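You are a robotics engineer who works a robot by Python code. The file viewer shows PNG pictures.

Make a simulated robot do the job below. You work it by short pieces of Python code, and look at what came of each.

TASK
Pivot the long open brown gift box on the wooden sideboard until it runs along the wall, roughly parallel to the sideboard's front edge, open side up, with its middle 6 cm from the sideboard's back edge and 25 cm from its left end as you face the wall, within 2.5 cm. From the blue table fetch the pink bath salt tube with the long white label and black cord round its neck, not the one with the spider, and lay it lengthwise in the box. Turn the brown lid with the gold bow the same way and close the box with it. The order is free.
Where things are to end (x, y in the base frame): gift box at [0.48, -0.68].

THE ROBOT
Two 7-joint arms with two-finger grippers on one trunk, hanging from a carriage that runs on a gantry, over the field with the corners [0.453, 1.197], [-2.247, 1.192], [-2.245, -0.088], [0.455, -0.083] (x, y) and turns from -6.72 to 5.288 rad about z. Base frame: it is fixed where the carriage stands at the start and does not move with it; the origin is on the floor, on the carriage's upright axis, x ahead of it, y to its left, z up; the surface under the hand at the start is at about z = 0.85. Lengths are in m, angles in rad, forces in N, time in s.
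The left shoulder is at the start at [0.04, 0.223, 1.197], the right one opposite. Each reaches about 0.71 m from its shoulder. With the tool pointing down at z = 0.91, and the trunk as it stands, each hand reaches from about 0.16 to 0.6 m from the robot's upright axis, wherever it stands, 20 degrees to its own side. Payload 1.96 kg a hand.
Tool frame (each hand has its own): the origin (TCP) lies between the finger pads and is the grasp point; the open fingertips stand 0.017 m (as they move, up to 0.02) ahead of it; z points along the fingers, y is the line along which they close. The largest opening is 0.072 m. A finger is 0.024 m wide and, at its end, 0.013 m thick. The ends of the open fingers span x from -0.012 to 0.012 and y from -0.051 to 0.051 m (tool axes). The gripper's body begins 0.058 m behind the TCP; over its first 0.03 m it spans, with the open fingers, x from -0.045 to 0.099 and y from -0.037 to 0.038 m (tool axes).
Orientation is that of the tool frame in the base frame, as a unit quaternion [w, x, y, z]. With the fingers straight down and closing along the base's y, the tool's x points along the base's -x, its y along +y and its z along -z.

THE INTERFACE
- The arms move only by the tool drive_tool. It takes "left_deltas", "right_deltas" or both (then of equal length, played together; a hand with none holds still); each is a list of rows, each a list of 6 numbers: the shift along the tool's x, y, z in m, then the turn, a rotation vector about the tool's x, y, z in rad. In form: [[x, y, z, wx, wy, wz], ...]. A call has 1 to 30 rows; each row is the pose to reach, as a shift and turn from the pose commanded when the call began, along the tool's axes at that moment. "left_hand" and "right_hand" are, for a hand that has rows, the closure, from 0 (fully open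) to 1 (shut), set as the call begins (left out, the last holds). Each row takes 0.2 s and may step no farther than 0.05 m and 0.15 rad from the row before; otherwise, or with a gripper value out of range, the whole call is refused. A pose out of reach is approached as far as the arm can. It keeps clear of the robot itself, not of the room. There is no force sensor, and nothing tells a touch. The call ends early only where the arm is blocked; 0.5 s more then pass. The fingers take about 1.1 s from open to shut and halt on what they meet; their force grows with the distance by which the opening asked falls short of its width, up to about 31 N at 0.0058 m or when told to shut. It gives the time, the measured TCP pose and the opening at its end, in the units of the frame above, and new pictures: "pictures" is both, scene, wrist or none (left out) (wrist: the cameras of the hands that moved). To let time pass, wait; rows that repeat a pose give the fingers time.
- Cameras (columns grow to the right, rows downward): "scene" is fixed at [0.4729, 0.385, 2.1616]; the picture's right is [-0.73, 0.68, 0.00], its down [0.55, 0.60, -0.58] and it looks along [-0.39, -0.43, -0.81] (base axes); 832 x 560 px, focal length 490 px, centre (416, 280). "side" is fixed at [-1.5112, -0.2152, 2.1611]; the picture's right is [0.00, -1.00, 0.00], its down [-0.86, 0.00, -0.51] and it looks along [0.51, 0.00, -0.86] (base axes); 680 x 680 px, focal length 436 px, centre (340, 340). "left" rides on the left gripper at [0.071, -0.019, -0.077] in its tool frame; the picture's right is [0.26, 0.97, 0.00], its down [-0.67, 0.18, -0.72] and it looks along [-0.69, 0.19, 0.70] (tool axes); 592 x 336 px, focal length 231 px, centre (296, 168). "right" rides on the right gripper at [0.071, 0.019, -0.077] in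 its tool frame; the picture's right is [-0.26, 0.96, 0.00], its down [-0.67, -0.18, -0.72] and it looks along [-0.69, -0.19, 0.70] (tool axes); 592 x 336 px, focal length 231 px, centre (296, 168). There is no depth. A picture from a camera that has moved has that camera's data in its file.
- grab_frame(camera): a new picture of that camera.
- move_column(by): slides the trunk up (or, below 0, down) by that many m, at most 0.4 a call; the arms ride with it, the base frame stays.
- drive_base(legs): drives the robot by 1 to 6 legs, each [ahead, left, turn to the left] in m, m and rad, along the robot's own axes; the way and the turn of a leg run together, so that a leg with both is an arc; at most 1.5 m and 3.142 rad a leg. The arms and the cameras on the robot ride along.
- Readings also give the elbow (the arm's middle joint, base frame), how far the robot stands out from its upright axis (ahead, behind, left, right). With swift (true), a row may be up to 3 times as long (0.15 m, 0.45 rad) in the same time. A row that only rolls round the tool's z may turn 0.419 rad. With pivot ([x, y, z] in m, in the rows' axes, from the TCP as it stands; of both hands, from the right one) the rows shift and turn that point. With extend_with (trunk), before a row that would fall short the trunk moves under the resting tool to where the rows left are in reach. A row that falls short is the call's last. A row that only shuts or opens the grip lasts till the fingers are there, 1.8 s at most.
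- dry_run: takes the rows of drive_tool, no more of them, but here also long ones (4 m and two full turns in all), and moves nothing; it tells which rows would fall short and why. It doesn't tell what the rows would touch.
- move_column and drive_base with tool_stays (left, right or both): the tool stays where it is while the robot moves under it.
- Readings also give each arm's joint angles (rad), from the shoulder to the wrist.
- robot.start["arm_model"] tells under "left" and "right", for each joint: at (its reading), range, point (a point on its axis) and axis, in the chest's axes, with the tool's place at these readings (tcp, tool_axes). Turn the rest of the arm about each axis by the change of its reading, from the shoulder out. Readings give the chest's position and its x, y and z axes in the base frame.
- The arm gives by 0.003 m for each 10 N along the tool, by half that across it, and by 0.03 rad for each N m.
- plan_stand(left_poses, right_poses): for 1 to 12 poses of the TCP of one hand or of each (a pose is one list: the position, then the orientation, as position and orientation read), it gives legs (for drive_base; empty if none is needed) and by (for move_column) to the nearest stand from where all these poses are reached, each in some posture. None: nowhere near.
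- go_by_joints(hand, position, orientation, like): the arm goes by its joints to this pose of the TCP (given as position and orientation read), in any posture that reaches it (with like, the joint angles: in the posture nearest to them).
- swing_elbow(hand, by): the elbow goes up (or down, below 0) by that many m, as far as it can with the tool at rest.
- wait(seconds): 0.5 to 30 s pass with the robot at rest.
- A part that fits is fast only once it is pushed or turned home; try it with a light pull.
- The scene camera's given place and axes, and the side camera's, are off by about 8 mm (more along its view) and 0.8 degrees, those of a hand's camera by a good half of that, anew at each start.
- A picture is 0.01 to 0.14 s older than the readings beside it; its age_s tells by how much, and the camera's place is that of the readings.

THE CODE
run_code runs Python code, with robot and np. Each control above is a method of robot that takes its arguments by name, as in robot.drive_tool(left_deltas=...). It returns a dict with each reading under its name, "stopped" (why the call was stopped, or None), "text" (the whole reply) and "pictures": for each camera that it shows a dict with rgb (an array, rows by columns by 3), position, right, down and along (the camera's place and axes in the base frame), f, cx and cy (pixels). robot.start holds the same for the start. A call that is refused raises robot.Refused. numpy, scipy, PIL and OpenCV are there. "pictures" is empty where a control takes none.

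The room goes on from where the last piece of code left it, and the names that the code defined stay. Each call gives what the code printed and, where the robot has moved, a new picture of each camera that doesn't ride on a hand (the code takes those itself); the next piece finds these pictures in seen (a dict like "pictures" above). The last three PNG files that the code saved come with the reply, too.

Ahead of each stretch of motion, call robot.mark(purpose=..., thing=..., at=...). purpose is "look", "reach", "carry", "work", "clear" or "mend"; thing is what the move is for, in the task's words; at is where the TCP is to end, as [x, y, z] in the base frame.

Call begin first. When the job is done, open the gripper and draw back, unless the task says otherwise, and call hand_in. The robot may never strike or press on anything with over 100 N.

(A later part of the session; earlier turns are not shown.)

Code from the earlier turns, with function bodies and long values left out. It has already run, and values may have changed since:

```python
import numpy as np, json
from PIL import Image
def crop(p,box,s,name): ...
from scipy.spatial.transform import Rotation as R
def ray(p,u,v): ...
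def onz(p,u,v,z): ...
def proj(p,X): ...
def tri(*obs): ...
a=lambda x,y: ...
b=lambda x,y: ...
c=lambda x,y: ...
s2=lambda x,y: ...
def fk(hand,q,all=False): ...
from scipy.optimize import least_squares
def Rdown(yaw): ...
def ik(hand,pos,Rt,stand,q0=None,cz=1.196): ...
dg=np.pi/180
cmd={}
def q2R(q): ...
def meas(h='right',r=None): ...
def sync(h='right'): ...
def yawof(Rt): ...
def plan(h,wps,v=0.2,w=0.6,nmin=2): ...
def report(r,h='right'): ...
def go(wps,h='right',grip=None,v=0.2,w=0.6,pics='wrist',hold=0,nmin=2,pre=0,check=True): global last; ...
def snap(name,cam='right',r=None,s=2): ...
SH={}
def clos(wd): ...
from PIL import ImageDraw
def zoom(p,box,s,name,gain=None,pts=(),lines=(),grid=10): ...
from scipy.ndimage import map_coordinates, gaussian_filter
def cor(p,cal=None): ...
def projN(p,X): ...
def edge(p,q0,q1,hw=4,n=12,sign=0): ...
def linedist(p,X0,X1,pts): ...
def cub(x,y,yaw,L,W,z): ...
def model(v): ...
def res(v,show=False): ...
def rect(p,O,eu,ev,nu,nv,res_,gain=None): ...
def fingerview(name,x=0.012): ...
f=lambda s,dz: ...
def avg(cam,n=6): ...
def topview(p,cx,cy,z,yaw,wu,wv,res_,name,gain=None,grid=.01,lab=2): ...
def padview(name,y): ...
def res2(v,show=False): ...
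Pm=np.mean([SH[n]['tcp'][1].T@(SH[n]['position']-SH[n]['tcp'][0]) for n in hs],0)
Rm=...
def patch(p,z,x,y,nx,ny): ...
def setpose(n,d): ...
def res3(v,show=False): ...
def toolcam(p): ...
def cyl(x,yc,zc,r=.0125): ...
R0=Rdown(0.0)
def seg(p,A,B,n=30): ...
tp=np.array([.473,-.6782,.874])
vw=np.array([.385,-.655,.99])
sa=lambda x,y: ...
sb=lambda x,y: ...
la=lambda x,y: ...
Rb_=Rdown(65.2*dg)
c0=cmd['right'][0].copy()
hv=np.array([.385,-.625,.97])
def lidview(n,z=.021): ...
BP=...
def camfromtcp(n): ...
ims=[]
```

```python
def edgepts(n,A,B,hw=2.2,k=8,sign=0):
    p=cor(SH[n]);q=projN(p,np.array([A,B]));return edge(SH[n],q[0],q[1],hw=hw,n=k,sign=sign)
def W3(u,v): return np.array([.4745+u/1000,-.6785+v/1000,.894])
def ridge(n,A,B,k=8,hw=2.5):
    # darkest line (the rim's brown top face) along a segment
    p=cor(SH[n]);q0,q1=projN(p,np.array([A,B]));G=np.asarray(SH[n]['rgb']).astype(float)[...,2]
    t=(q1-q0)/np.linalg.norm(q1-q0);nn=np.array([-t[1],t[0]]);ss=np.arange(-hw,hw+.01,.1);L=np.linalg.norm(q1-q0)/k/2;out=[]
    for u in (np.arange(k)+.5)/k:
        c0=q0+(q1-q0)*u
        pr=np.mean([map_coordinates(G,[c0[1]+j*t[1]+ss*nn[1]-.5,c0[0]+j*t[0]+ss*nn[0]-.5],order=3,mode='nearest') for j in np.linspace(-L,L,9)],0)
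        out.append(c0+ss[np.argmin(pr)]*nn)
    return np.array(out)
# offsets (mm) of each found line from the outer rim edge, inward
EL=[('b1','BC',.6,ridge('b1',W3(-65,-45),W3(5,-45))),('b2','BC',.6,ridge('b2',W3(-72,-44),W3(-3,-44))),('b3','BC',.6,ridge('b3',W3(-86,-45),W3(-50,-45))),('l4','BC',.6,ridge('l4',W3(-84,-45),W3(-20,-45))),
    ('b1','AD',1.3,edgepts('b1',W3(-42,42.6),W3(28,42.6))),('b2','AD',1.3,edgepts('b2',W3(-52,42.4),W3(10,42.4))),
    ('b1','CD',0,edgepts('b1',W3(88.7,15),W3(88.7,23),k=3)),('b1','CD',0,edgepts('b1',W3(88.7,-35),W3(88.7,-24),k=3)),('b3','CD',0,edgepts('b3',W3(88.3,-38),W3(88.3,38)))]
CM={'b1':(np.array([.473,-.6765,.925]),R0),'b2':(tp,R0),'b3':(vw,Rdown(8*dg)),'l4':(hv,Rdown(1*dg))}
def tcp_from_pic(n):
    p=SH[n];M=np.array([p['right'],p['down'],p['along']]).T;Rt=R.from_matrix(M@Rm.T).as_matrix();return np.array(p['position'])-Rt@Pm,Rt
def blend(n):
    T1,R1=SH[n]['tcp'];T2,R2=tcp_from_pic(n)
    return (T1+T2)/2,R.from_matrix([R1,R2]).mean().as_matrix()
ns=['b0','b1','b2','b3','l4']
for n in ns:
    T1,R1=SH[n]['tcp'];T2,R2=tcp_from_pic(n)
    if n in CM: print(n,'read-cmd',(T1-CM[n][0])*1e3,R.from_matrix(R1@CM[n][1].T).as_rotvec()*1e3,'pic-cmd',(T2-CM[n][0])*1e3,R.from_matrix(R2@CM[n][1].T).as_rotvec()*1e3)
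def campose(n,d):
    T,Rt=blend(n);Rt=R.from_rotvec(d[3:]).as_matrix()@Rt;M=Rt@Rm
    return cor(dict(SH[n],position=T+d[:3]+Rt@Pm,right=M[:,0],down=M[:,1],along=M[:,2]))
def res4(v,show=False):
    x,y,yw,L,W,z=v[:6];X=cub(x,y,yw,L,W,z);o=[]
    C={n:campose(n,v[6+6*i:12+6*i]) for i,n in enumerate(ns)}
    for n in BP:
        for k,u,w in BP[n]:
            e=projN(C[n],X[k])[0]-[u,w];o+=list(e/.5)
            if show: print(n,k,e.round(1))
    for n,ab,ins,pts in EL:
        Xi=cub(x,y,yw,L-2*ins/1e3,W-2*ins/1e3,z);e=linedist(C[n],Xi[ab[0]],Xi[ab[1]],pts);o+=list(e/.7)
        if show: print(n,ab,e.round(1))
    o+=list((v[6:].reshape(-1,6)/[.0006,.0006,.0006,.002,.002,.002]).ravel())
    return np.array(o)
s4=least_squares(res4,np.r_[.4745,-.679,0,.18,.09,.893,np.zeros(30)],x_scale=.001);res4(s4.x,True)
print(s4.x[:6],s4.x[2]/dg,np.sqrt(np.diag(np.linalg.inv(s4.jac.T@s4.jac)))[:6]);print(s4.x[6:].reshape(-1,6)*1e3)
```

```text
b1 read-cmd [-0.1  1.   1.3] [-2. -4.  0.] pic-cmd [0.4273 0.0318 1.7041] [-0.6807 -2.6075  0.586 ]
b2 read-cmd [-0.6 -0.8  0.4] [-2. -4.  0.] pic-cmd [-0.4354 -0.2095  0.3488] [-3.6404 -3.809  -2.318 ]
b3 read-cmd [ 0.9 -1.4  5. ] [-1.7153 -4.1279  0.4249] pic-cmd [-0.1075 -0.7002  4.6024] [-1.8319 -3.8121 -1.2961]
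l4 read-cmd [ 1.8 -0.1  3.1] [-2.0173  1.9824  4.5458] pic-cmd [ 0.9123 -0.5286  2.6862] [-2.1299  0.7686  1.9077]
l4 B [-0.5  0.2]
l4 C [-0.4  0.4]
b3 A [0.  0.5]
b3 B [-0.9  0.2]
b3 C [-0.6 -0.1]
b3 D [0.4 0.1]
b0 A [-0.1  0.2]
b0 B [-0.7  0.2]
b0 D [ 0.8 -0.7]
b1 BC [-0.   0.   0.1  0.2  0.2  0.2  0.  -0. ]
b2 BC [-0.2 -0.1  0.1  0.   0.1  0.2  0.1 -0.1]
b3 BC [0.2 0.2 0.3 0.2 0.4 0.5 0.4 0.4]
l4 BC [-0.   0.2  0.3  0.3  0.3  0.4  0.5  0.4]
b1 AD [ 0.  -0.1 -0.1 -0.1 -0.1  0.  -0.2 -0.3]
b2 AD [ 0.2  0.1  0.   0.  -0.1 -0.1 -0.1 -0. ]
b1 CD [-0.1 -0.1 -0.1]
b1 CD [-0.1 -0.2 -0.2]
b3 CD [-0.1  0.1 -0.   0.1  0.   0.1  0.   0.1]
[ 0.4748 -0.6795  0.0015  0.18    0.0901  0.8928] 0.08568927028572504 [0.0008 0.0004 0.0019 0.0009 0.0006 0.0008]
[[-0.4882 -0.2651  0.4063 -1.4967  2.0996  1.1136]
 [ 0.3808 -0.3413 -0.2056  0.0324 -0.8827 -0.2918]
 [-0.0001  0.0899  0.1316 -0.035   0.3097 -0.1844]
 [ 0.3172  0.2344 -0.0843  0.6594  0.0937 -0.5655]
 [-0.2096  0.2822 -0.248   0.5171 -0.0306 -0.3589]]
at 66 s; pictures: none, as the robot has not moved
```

```python
Rf=Rdown(0.8*dg);hf=np.array([.4745,-.6802,.9475])
r=go([([.467,-.675,.958],Rf),(hf,Rf)],v=0.1)
print(r['stands out'])
SH['l5']=dict(avg('right',6),tcp=meas(),name='l5')
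def lidworld(n):
    for lab,(T,Rt) in(('read',SH[n]['tcp']),('pic',tcp_from_pic(n))):
        print(lab,'lid bottom centre',T+Rt@[.0004,.0007,.0507],'yaw',round(yawof(Rt)/dg-.78,2),'axis',Rt[:,2])
lidworld('l5')
lidview('l5').save('a.png')
SH['D5']=avg('side');SH['S5']=avg('scene')
zoom(SH['D5'],(415,95,465,150),18,'b.png',grid=5)
zoom(SH['S5'],(135,285,205,360),13,'c.png')
```

```text
dry: every row is in reach
t 67.5 stopped None pos [ 0.4768 -0.6815  0.9499] yaw 0.92 z-axis [-0.002 -0.002 -1.   ] w 0.0157 q [2.203, 0.737, -0.824, 1.234, -0.459, -0.761, -0.77] elbow [0.3982, -0.481, 1.2889] chest [0.2318, -0.0563, 1.1963]
  err [ 0.0023 -0.0013  0.0024] rows 7
[0.355, 0.094, 0.28, 0.654]
read lid bottom centre [ 0.4763 -0.6809  0.8992] yaw 0.14 axis [-0.002 -0.002 -1.   ]
pic lid bottom centre [ 0.4765 -0.6798  0.8996] yaw -0.04 axis [-0.0031 -0.001  -1.    ]
at 68 s; pictures: scene, side, a.png, b.png, c.png
```

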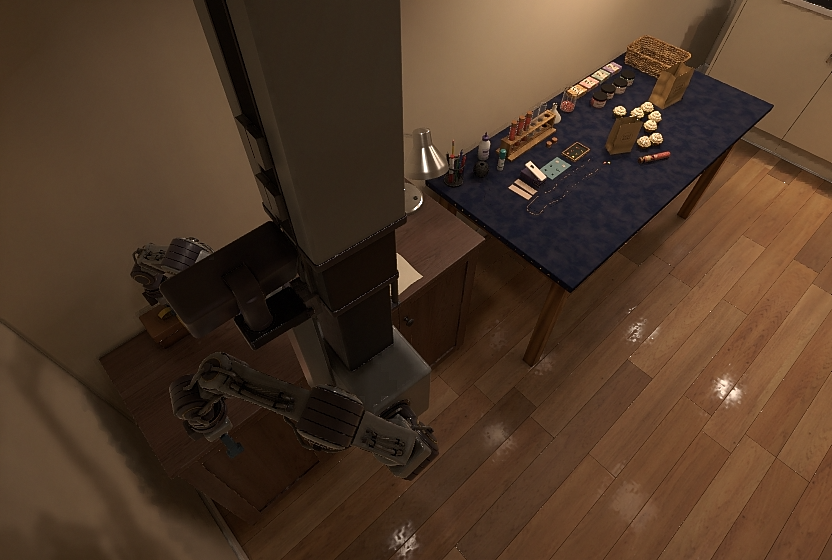

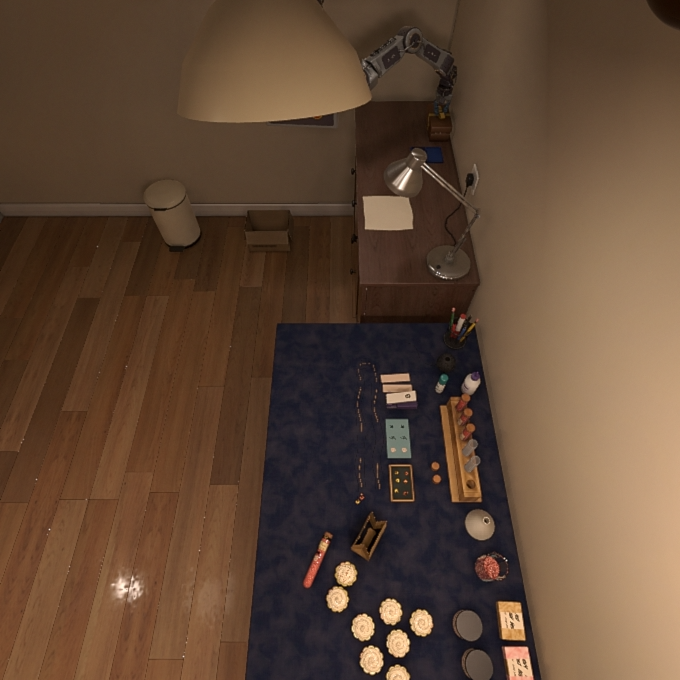

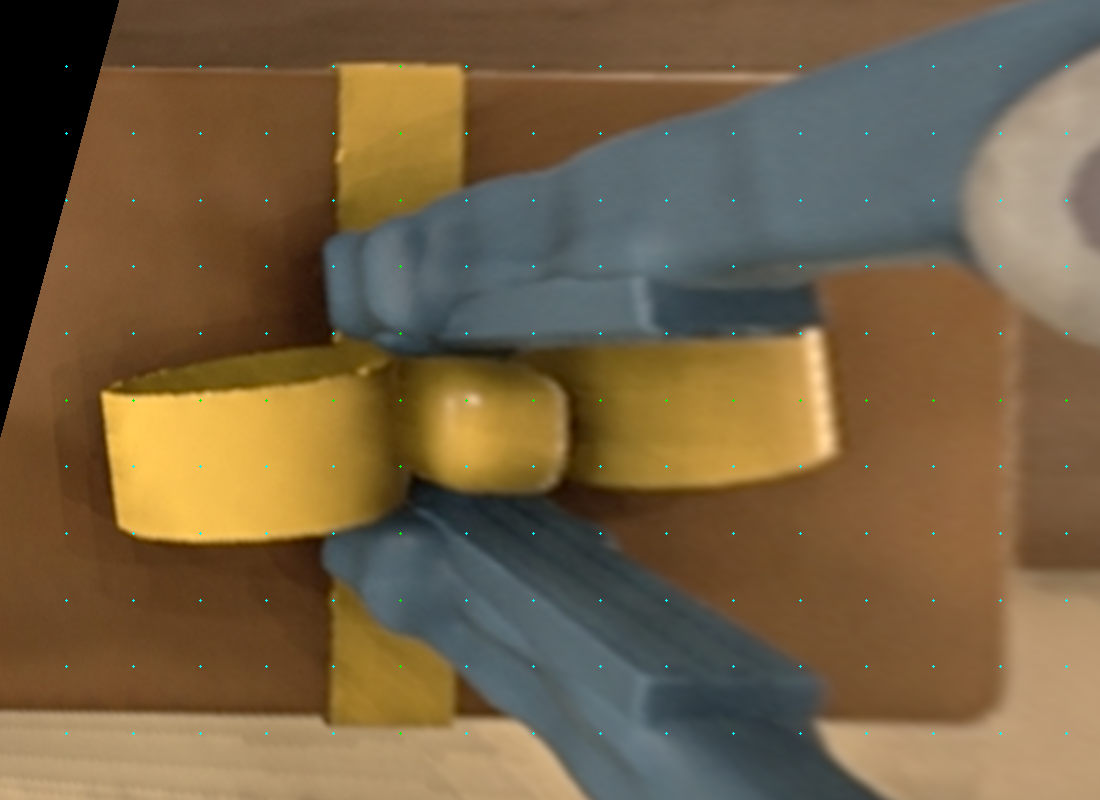

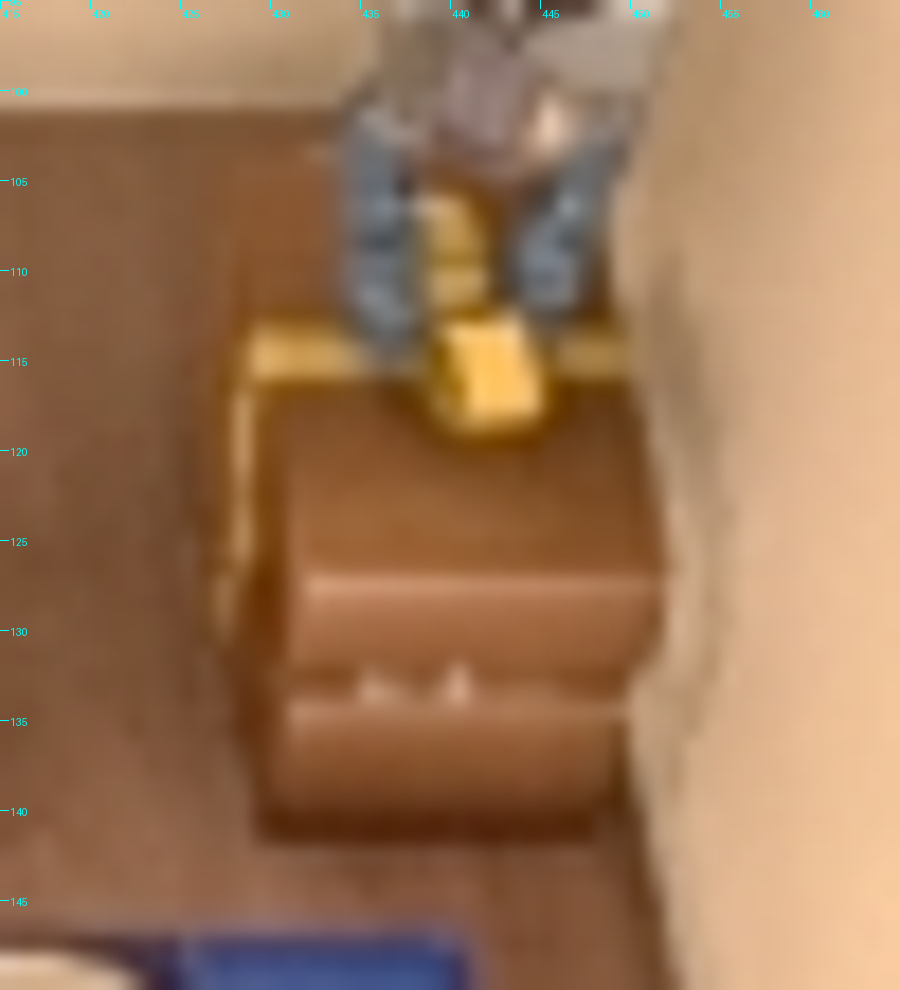

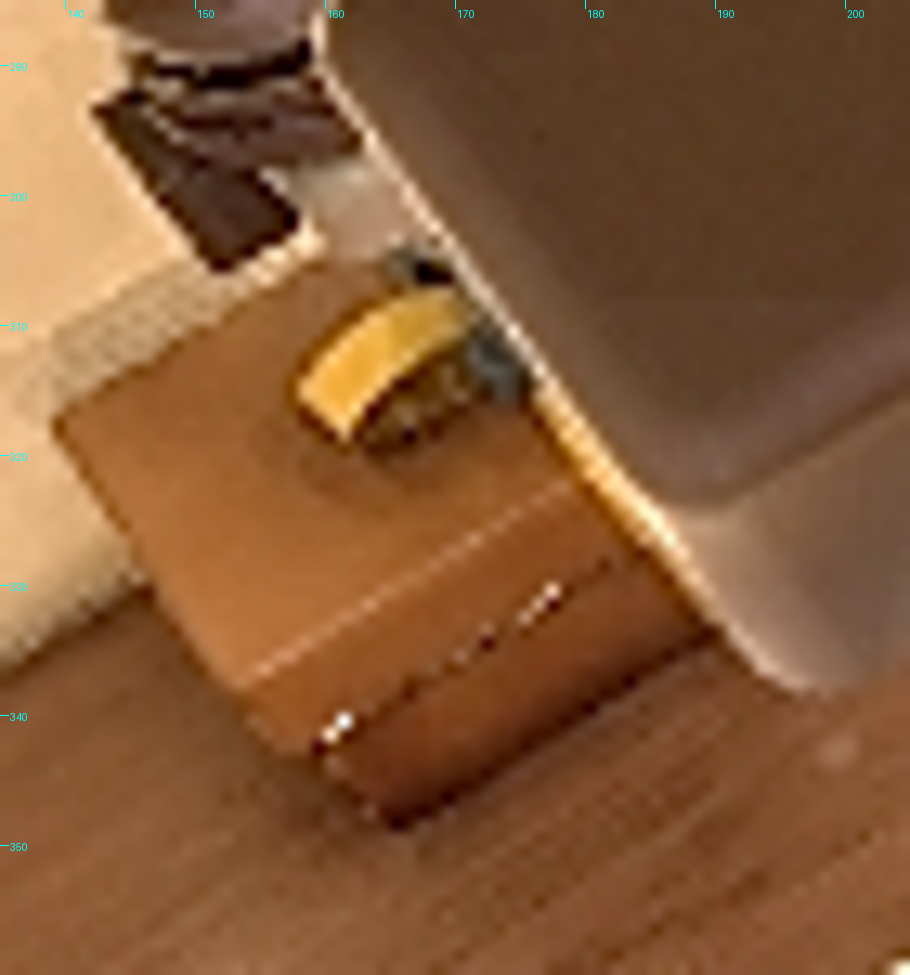

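```python
e1=hf+[-.0015,.0008,-.002];e2=hf+[-.0015,.0008,-.0125]
r=go([(e1,Rf),(e2,Rf)],v=0.02,nmin=4)
SH['l6']=dict(avg('right',4),tcp=meas(),name='l6');lidworld('l6')
lidview('l6').save('a.png')
SH['D6']=avg('side');SH['S6']=avg('scene')
zoom(SH['D6'],(415,95,465,150),18,'b.png',grid=5)
zoom(SH['S6'],(135,285,205,360),13,'c.png')
```

```text
dry: every row is in reach
t 68.9 stopped None pos [ 0.473  -0.6798  0.9356] yaw 0.92 z-axis [-0.002 -0.002 -1.   ] w 0.0157 q [2.166, 0.75, -0.803, 1.236, -0.456, -0.728, -0.775] elbow [0.3982, -0.4823, 1.2796] chest [0.2318, -0.0564, 1.1963]
  err [ 0.     -0.0004  0.0006] rows 5
read lid bottom centre [ 0.4725 -0.6792  0.8849] yaw 0.14 axis [-0.002 -0.002 -1.   ]
pic lid bottom centre [ 0.4732 -0.6793  0.8852] yaw 0.14 axis [ 0.0003 -0.0029 -1.    ]
at 69 s; pictures: scene, side, a.png, b.png, c.png
```

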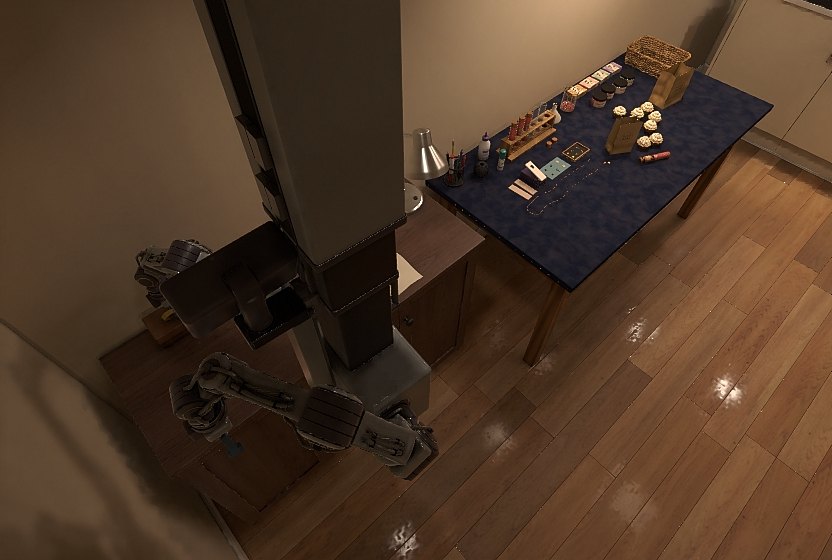

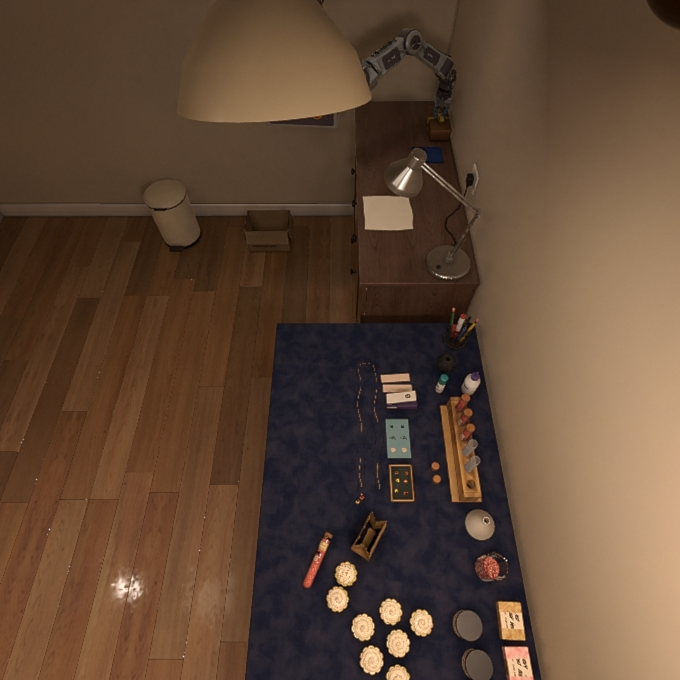

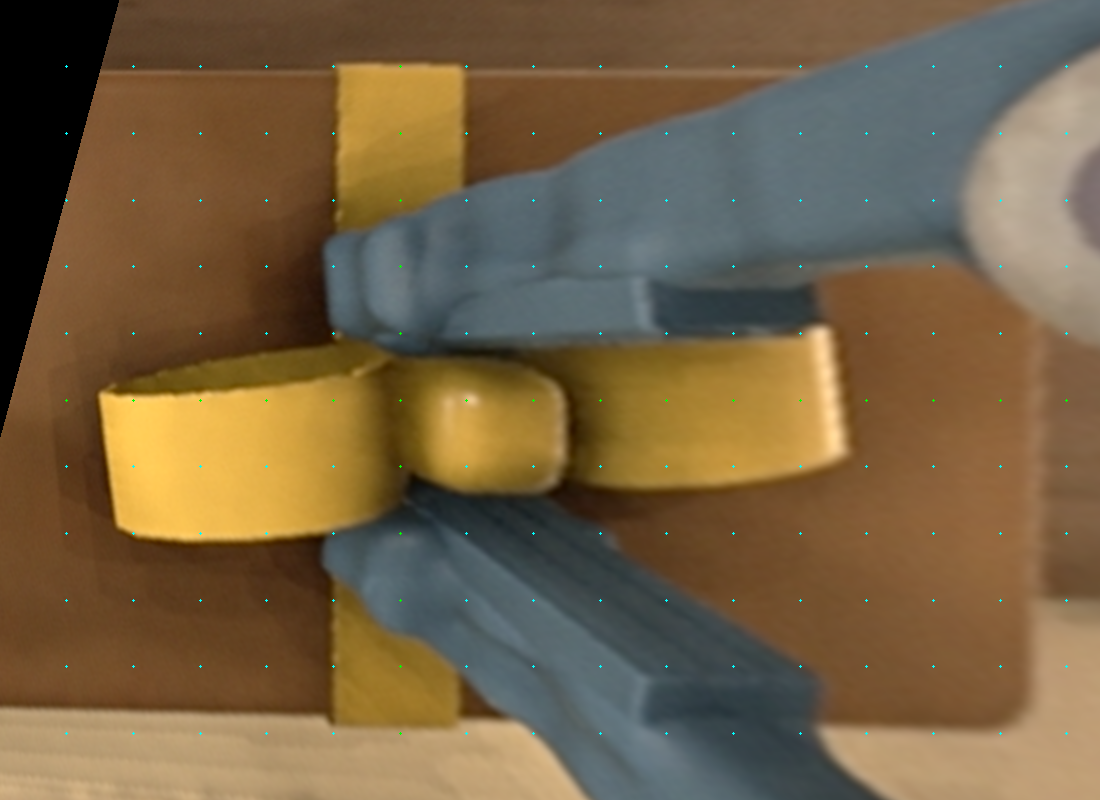

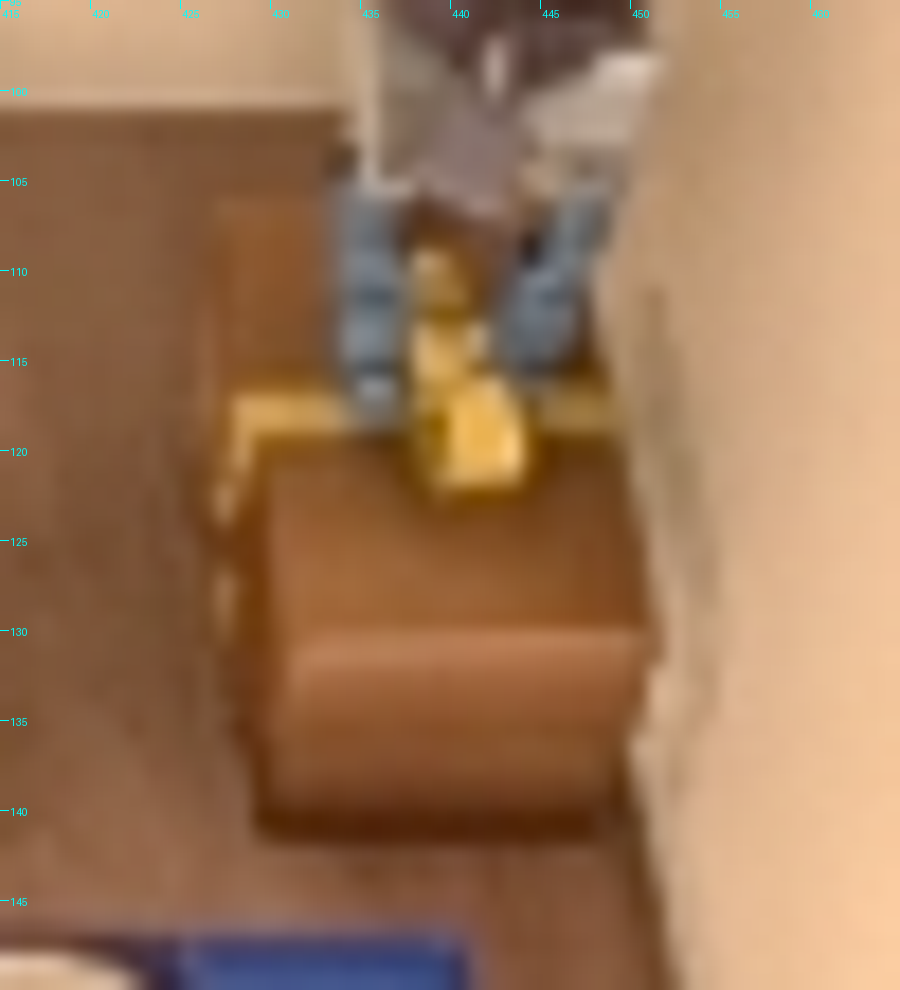

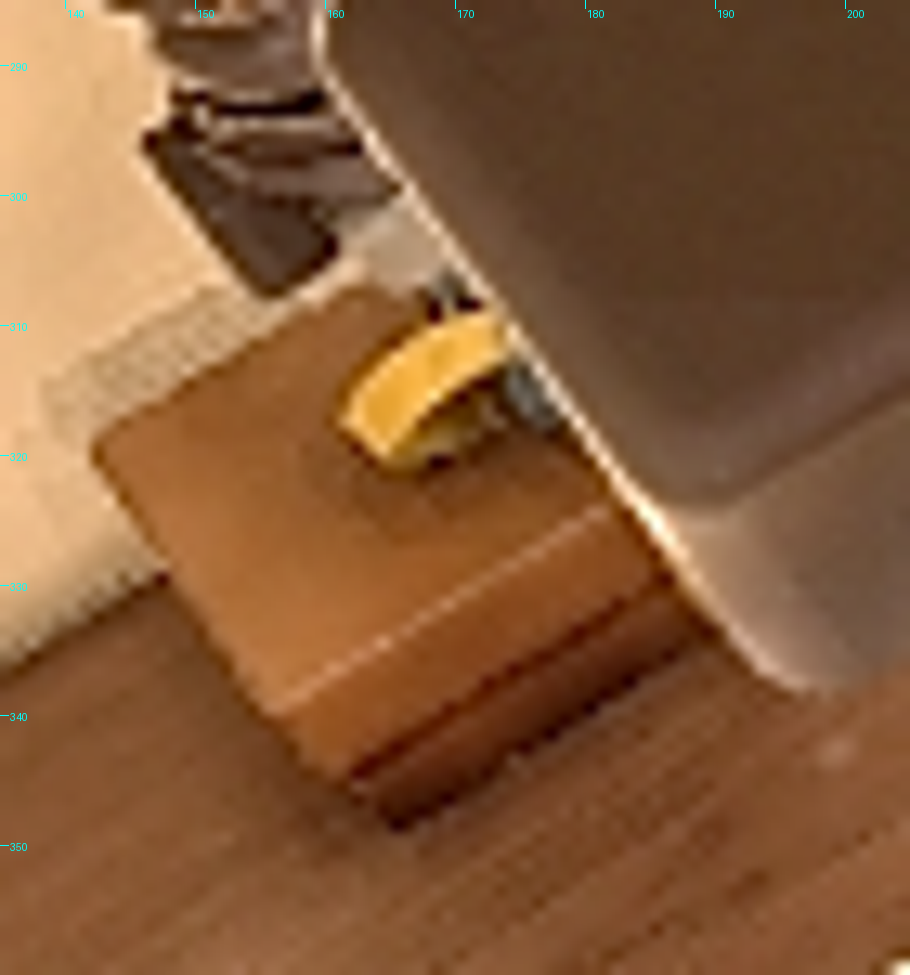

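```python
Sc=cor(SH['S6']);Dc=cor(SH['D6'])
sc=lambda x,y:(135+x/13,285+y/13)
for lab,q,xy in[('S5 front',(240,690),(.4764+.093,-.6803+.0485)),('S5 back',(50,428),(.4764+.093,-.6803-.0485)),('S6 front',(275,716),(.4730+.093,-.6793+.0485)),('S6 back',(90,453),(.4730+.093,-.6793-.0485))]:
    o,d=ray(Sc,*sc(*q));t=np.linalg.lstsq(d[:2,None],np.array(xy)-o[:2],rcond=None)[0][0];print(lab,o+d*t)
import cv2
def shift(A,B,box):
    a_=A['rgb'][box[1]:box[3],box[0]:box[2]].mean(2).astype(np.float32);b_=B['rgb'][box[1]:box[3],box[0]:box[2]].mean(2).astype(np.float32)
    Wm=np.eye(2,3,dtype=np.float32);cc,Wm=cv2.findTransformECC(a_,b_,Wm,cv2.MOTION_TRANSLATION,(3,100,1e-6),None,1);return cc,Wm[:,2]
# front top edge highlight of the lid in both pictures
for n,dz in(('S5',0),('S6',0)):
    G=SH[n]['rgb'].mean(2);o=[]
    for x in (158,162,166,170,174,177):
        y0=int(338-(x-154)*.63+(3 if n=='S6' else 0));col=map_coordinates(G,[np.arange(y0-3,y0+3,.05),np.full(120,x)],order=3);yy=y0-3+np.argmax(col)*.05+.5
        yf=(-.6803 if n=='S5' else -.6793)+.048;oo,d=ray(Sc,x+.5,yy);o.append((oo+d*(yf-oo[1])/d[1])[[0,2]].round(4).tolist())
    print(n,o)
print('box bottom corner',onz(Sc,*sc(395,830),.8506))
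```

```text
S5 front [ 0.5676 -0.632   0.9274]
S5 back [ 0.5698 -0.7288  0.9238]
S6 front [ 0.5657 -0.6308  0.9147]
S6 back [ 0.5669 -0.7277  0.9108]
S5 [[0.5514, 0.929], [0.5396, 0.9279], [0.5269, 0.9287], [0.5151, 0.9272], [0.5018, 0.9289], [0.4923, 0.929]]
S6 [[0.5578, 0.9157], [0.5451, 0.9166], [0.5335, 0.9147], [0.5203, 0.9162], [0.5085, 0.9144], [0.4989, 0.9147]]
box bottom corner [ 0.5631 -0.6356  0.8506]
at 69 s; pictures: none, as the robot has not moved
```

```python
e3=np.array([.4742,-.6794,.9132])
robot.mark(purpose='work',thing='brown lid with the gold bow',at=[.4745,-.6795,.916])
r=go([([.4742,-.6794,.93],Rf),(e3,Rf)],v=0.025,nmin=4)
SH['l7']=dict(avg('right',4),tcp=meas(),name='l7');lidworld('l7')
lidview('l7').save('a.png')
SH['D7']=avg('side');SH['S7']=avg('scene')
zoom(SH['D7'],(415,95,465,150),18,'b.png',grid=5)
zoom(SH['S7'],(135,285,205,360),13,'c.png')
```

```text
dry: every row is in reach
t 70.4 stopped None pos [ 0.4748 -0.6806  0.918 ] yaw 0.92 z-axis [-0.002 -0.    -1.   ] w 0.0157 q [2.094, 0.778, -0.745, 1.199, -0.445, -0.707, -0.77] elbow [0.4001, -0.4878, 1.2674] chest [0.2319, -0.0566, 1.1965]
  err [ 0.0006 -0.0012  0.0048] rows 6
read lid bottom centre [ 0.4743 -0.6799  0.8673] yaw 0.14 axis [-0.002 -0.    -1.   ]
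pic lid bottom centre [ 0.4738 -0.6782  0.8653] yaw 0.14 axis [-0.0015 -0.0012 -1.    ]
at 70 s; pictures: scene, side, a.png, b.png, c.png
```

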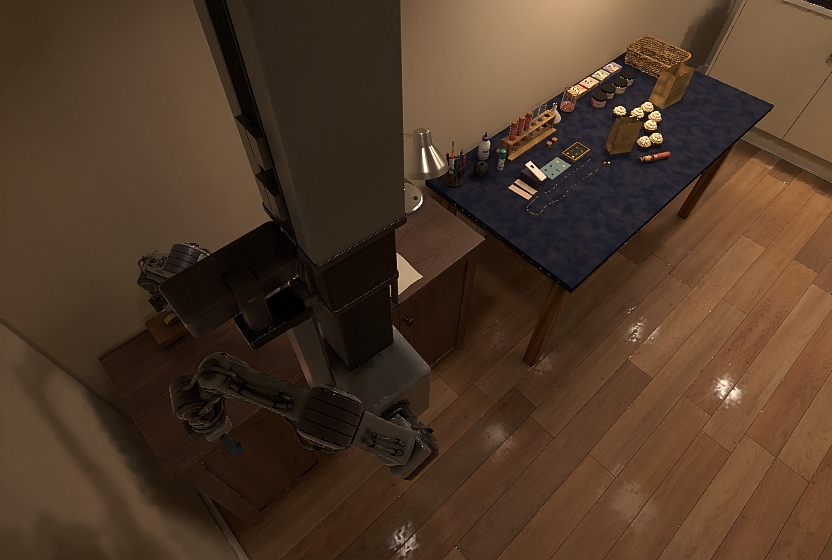

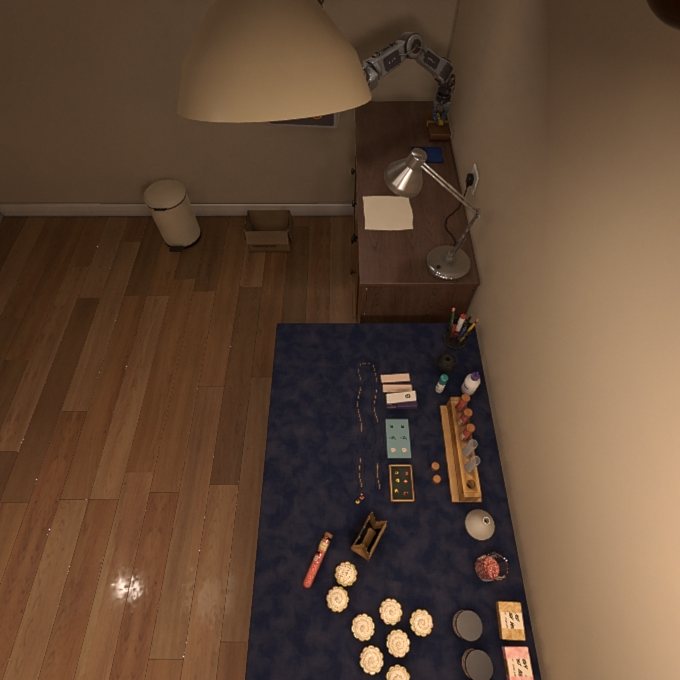

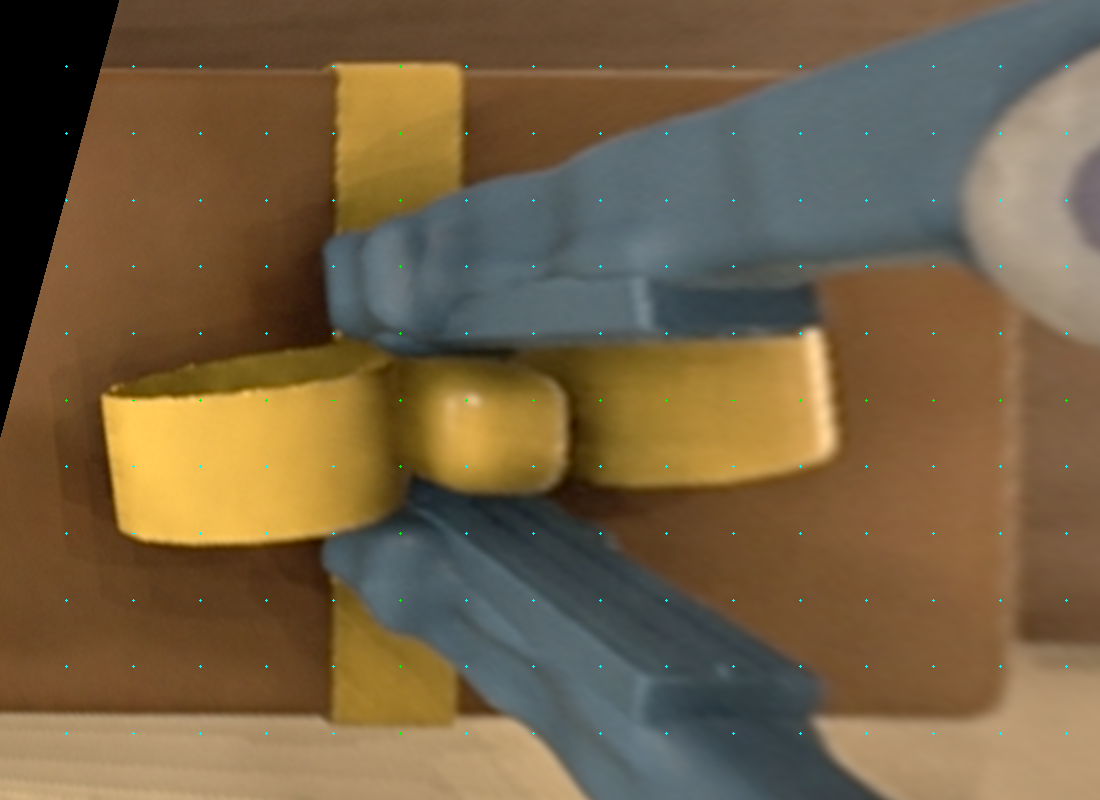

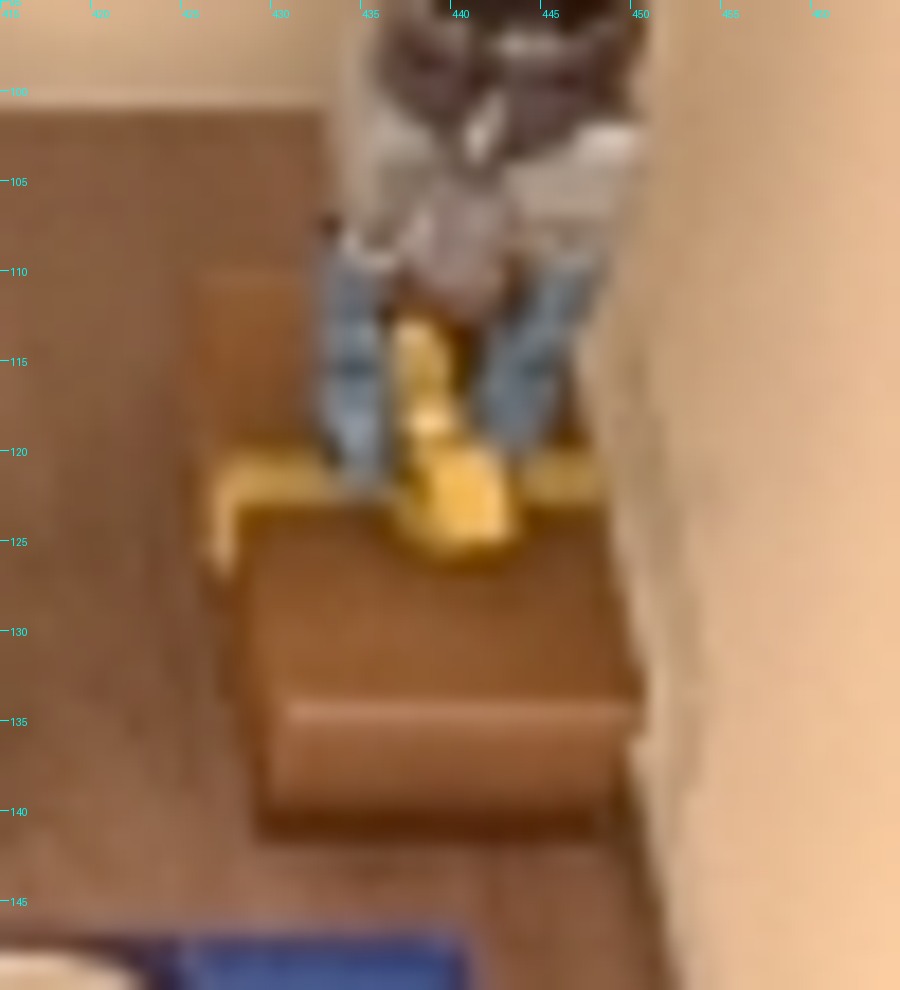

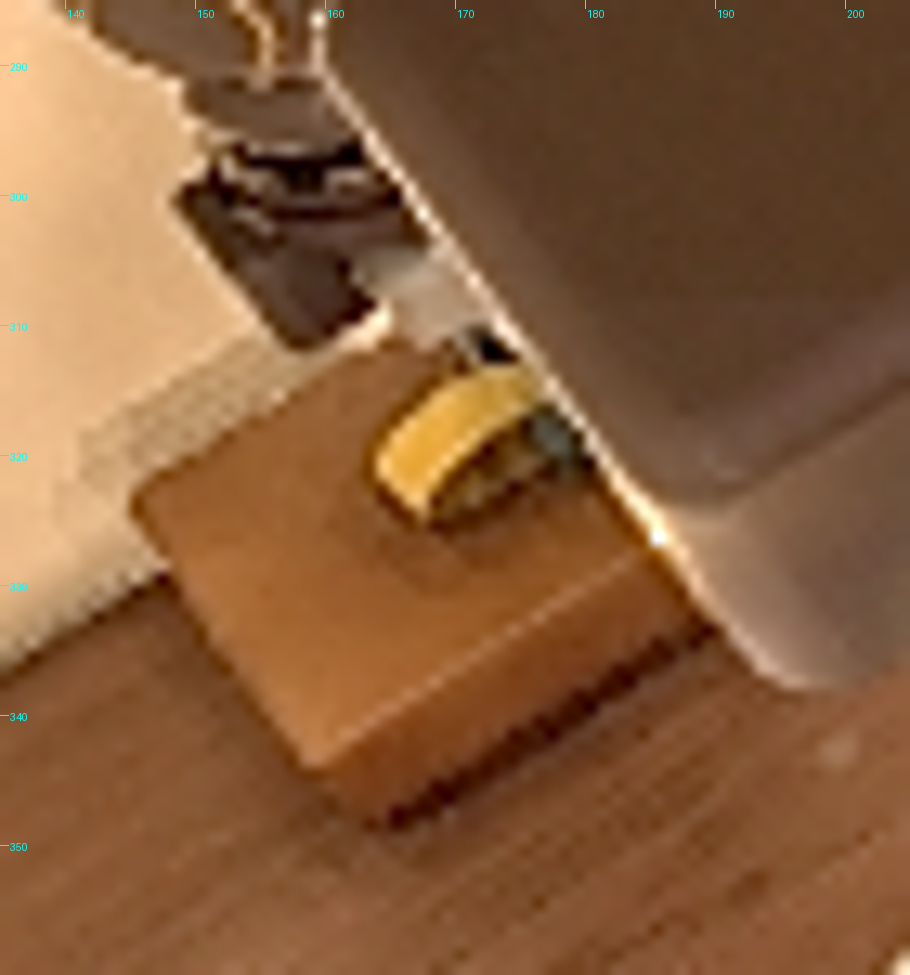

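```python
fin=np.array([.40,-.55,1.05])
robot.mark(purpose='clear',thing='brown lid with the gold bow',at=fin.tolist())
p0_,R0_=cmd['right']
cmd['right']=(p0_+[0,0,.003],R0_)
rows=plan('right',[([.4742,-.676,.955],Rf),(fin,Rdown(-10*dg))],v=0.16)
d0=np.r_[np.array([0,0,.003])@R0_,0,0,0]
rows=np.vstack([d0*.6,d0,d0,rows+d0])
print(robot.dry_run(right_deltas=rows.tolist())['text'])
r=robot.drive_tool(right_deltas=rows.round(5).tolist(),right_hand=0.0);last=r;report(r);cmd['right']=(fin,Rdown(-10*dg))
SH['f']=dict(avg('right',8),tcp=meas(),name='f')
zoom(SH['f'],(0,0,592,336),2,'a.png',grid=50)
topview(cor(SH['f']),.52,-.66,.895,0,.46,.22,.0004,'b.png')
SH['D8']=avg('side')
A=np.asarray(SH['D2']['rgb'])[330:680,240:540];B=np.asarray(SH['D8']['rgb'])[330:680,240:540]
Image.fromarray(np.hstack([A,B]).astype(np.uint8)).resize((1500,875),Image.LANCZOS).save('c.png')
```

```text
every row is in reach
t 73.2 stopped None pos [ 0.3958 -0.5505  1.0536] yaw -9.98 z-axis [ 0.0015 -0.0062 -1.    ] w 0.0715 q [2.67, 0.175, -1.187, 2.136, -0.456, -0.604, -0.785] elbow [0.3713, -0.3613, 1.4174] chest [0.2307, -0.056, 1.1968]
at 73 s; pictures: scene, side, a.png, b.png, c.png
```

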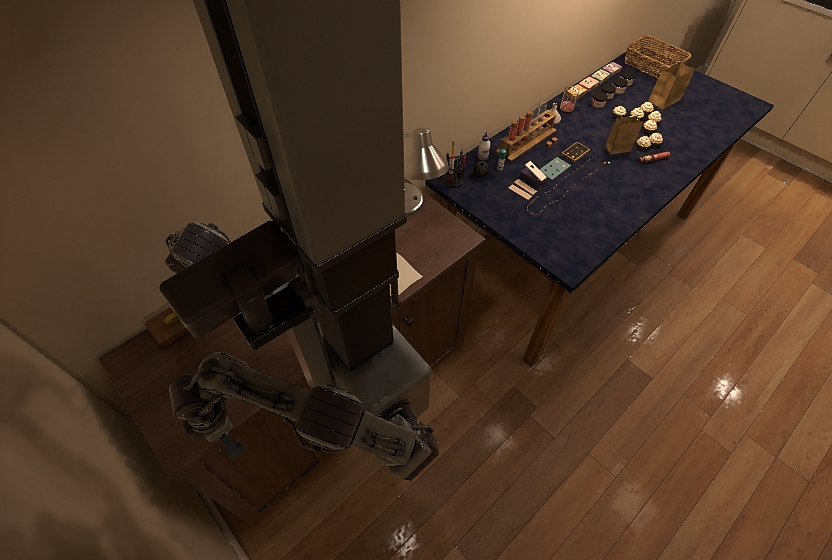

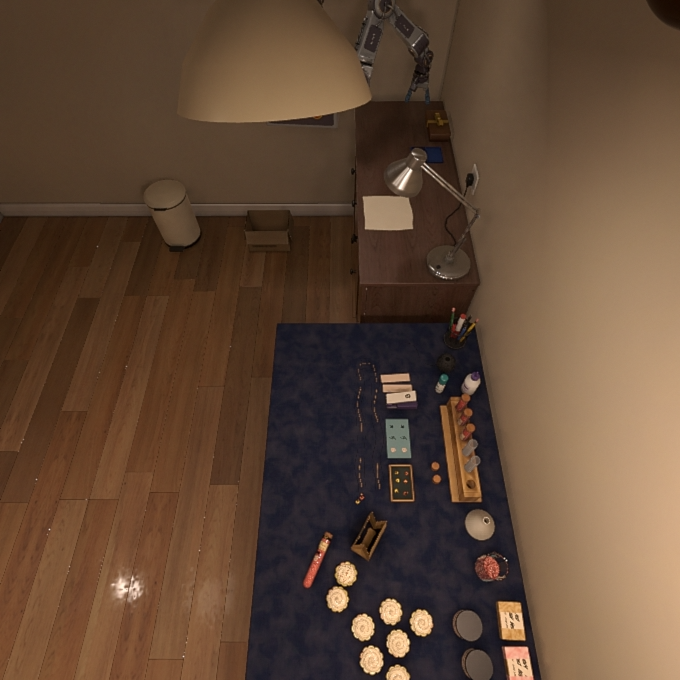

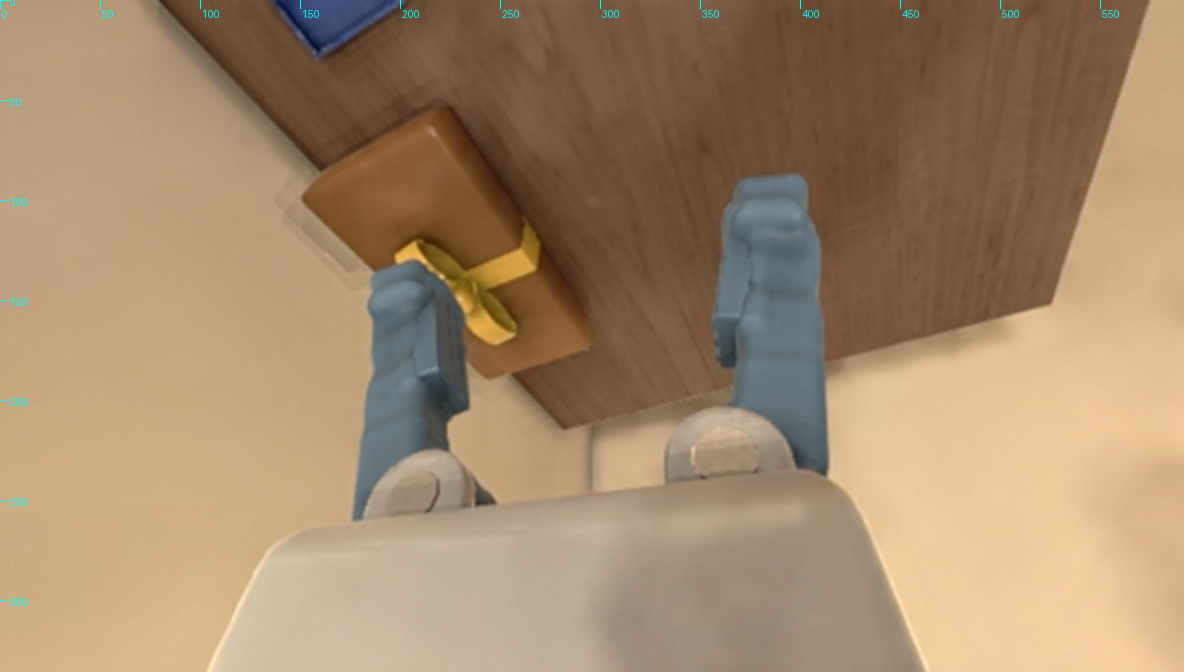

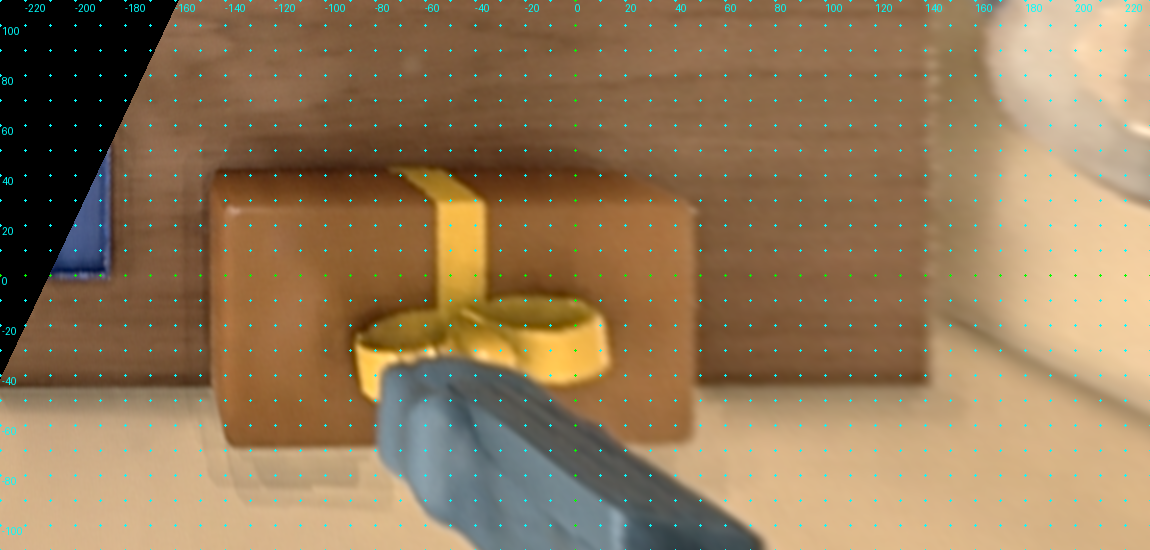

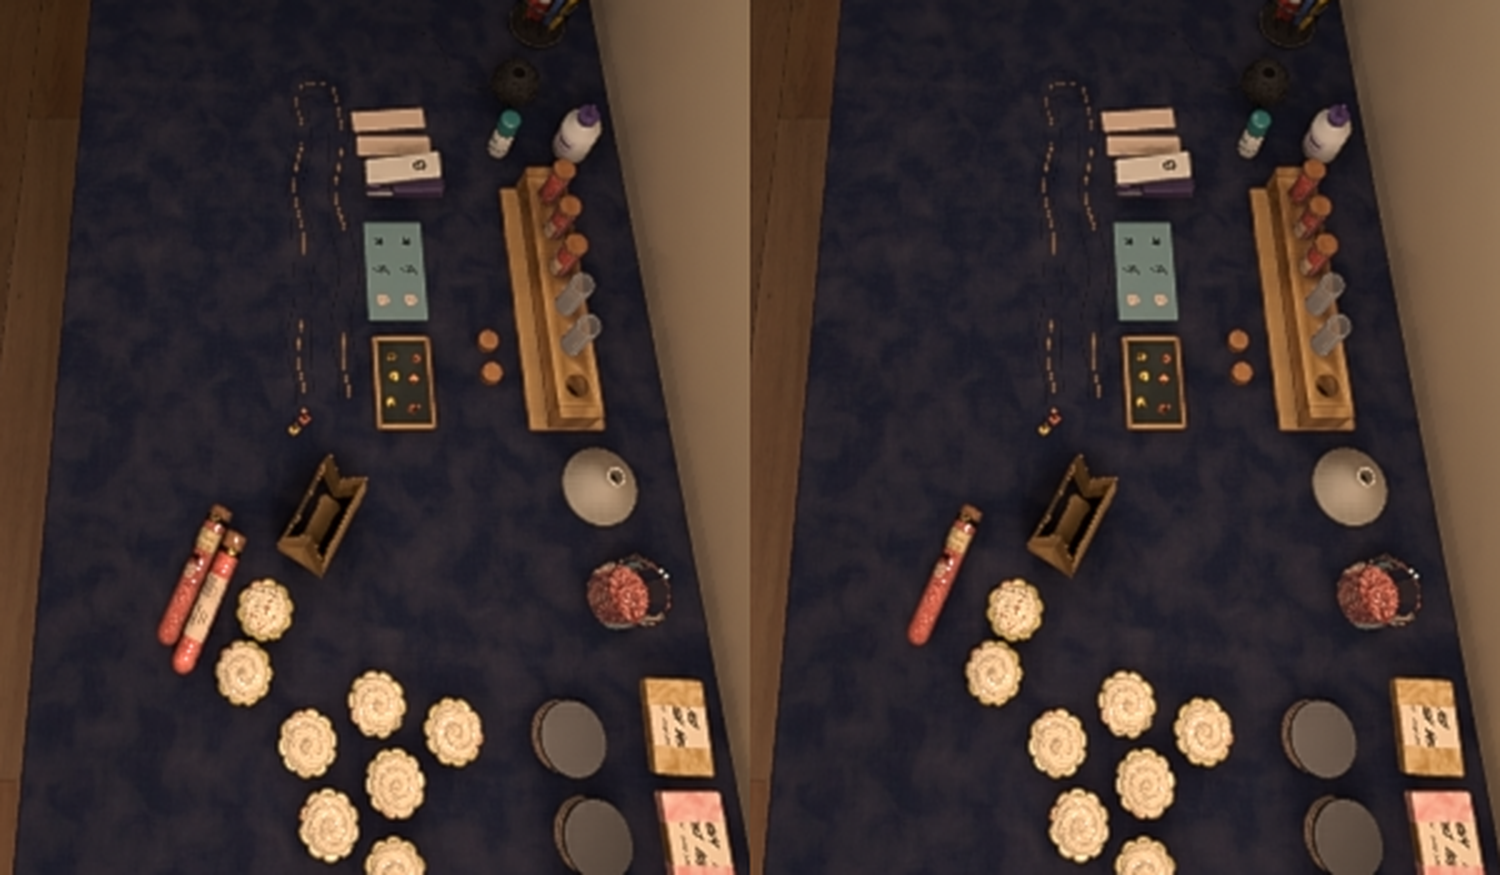

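Request:
hand_in()

```text
Handed in.
```

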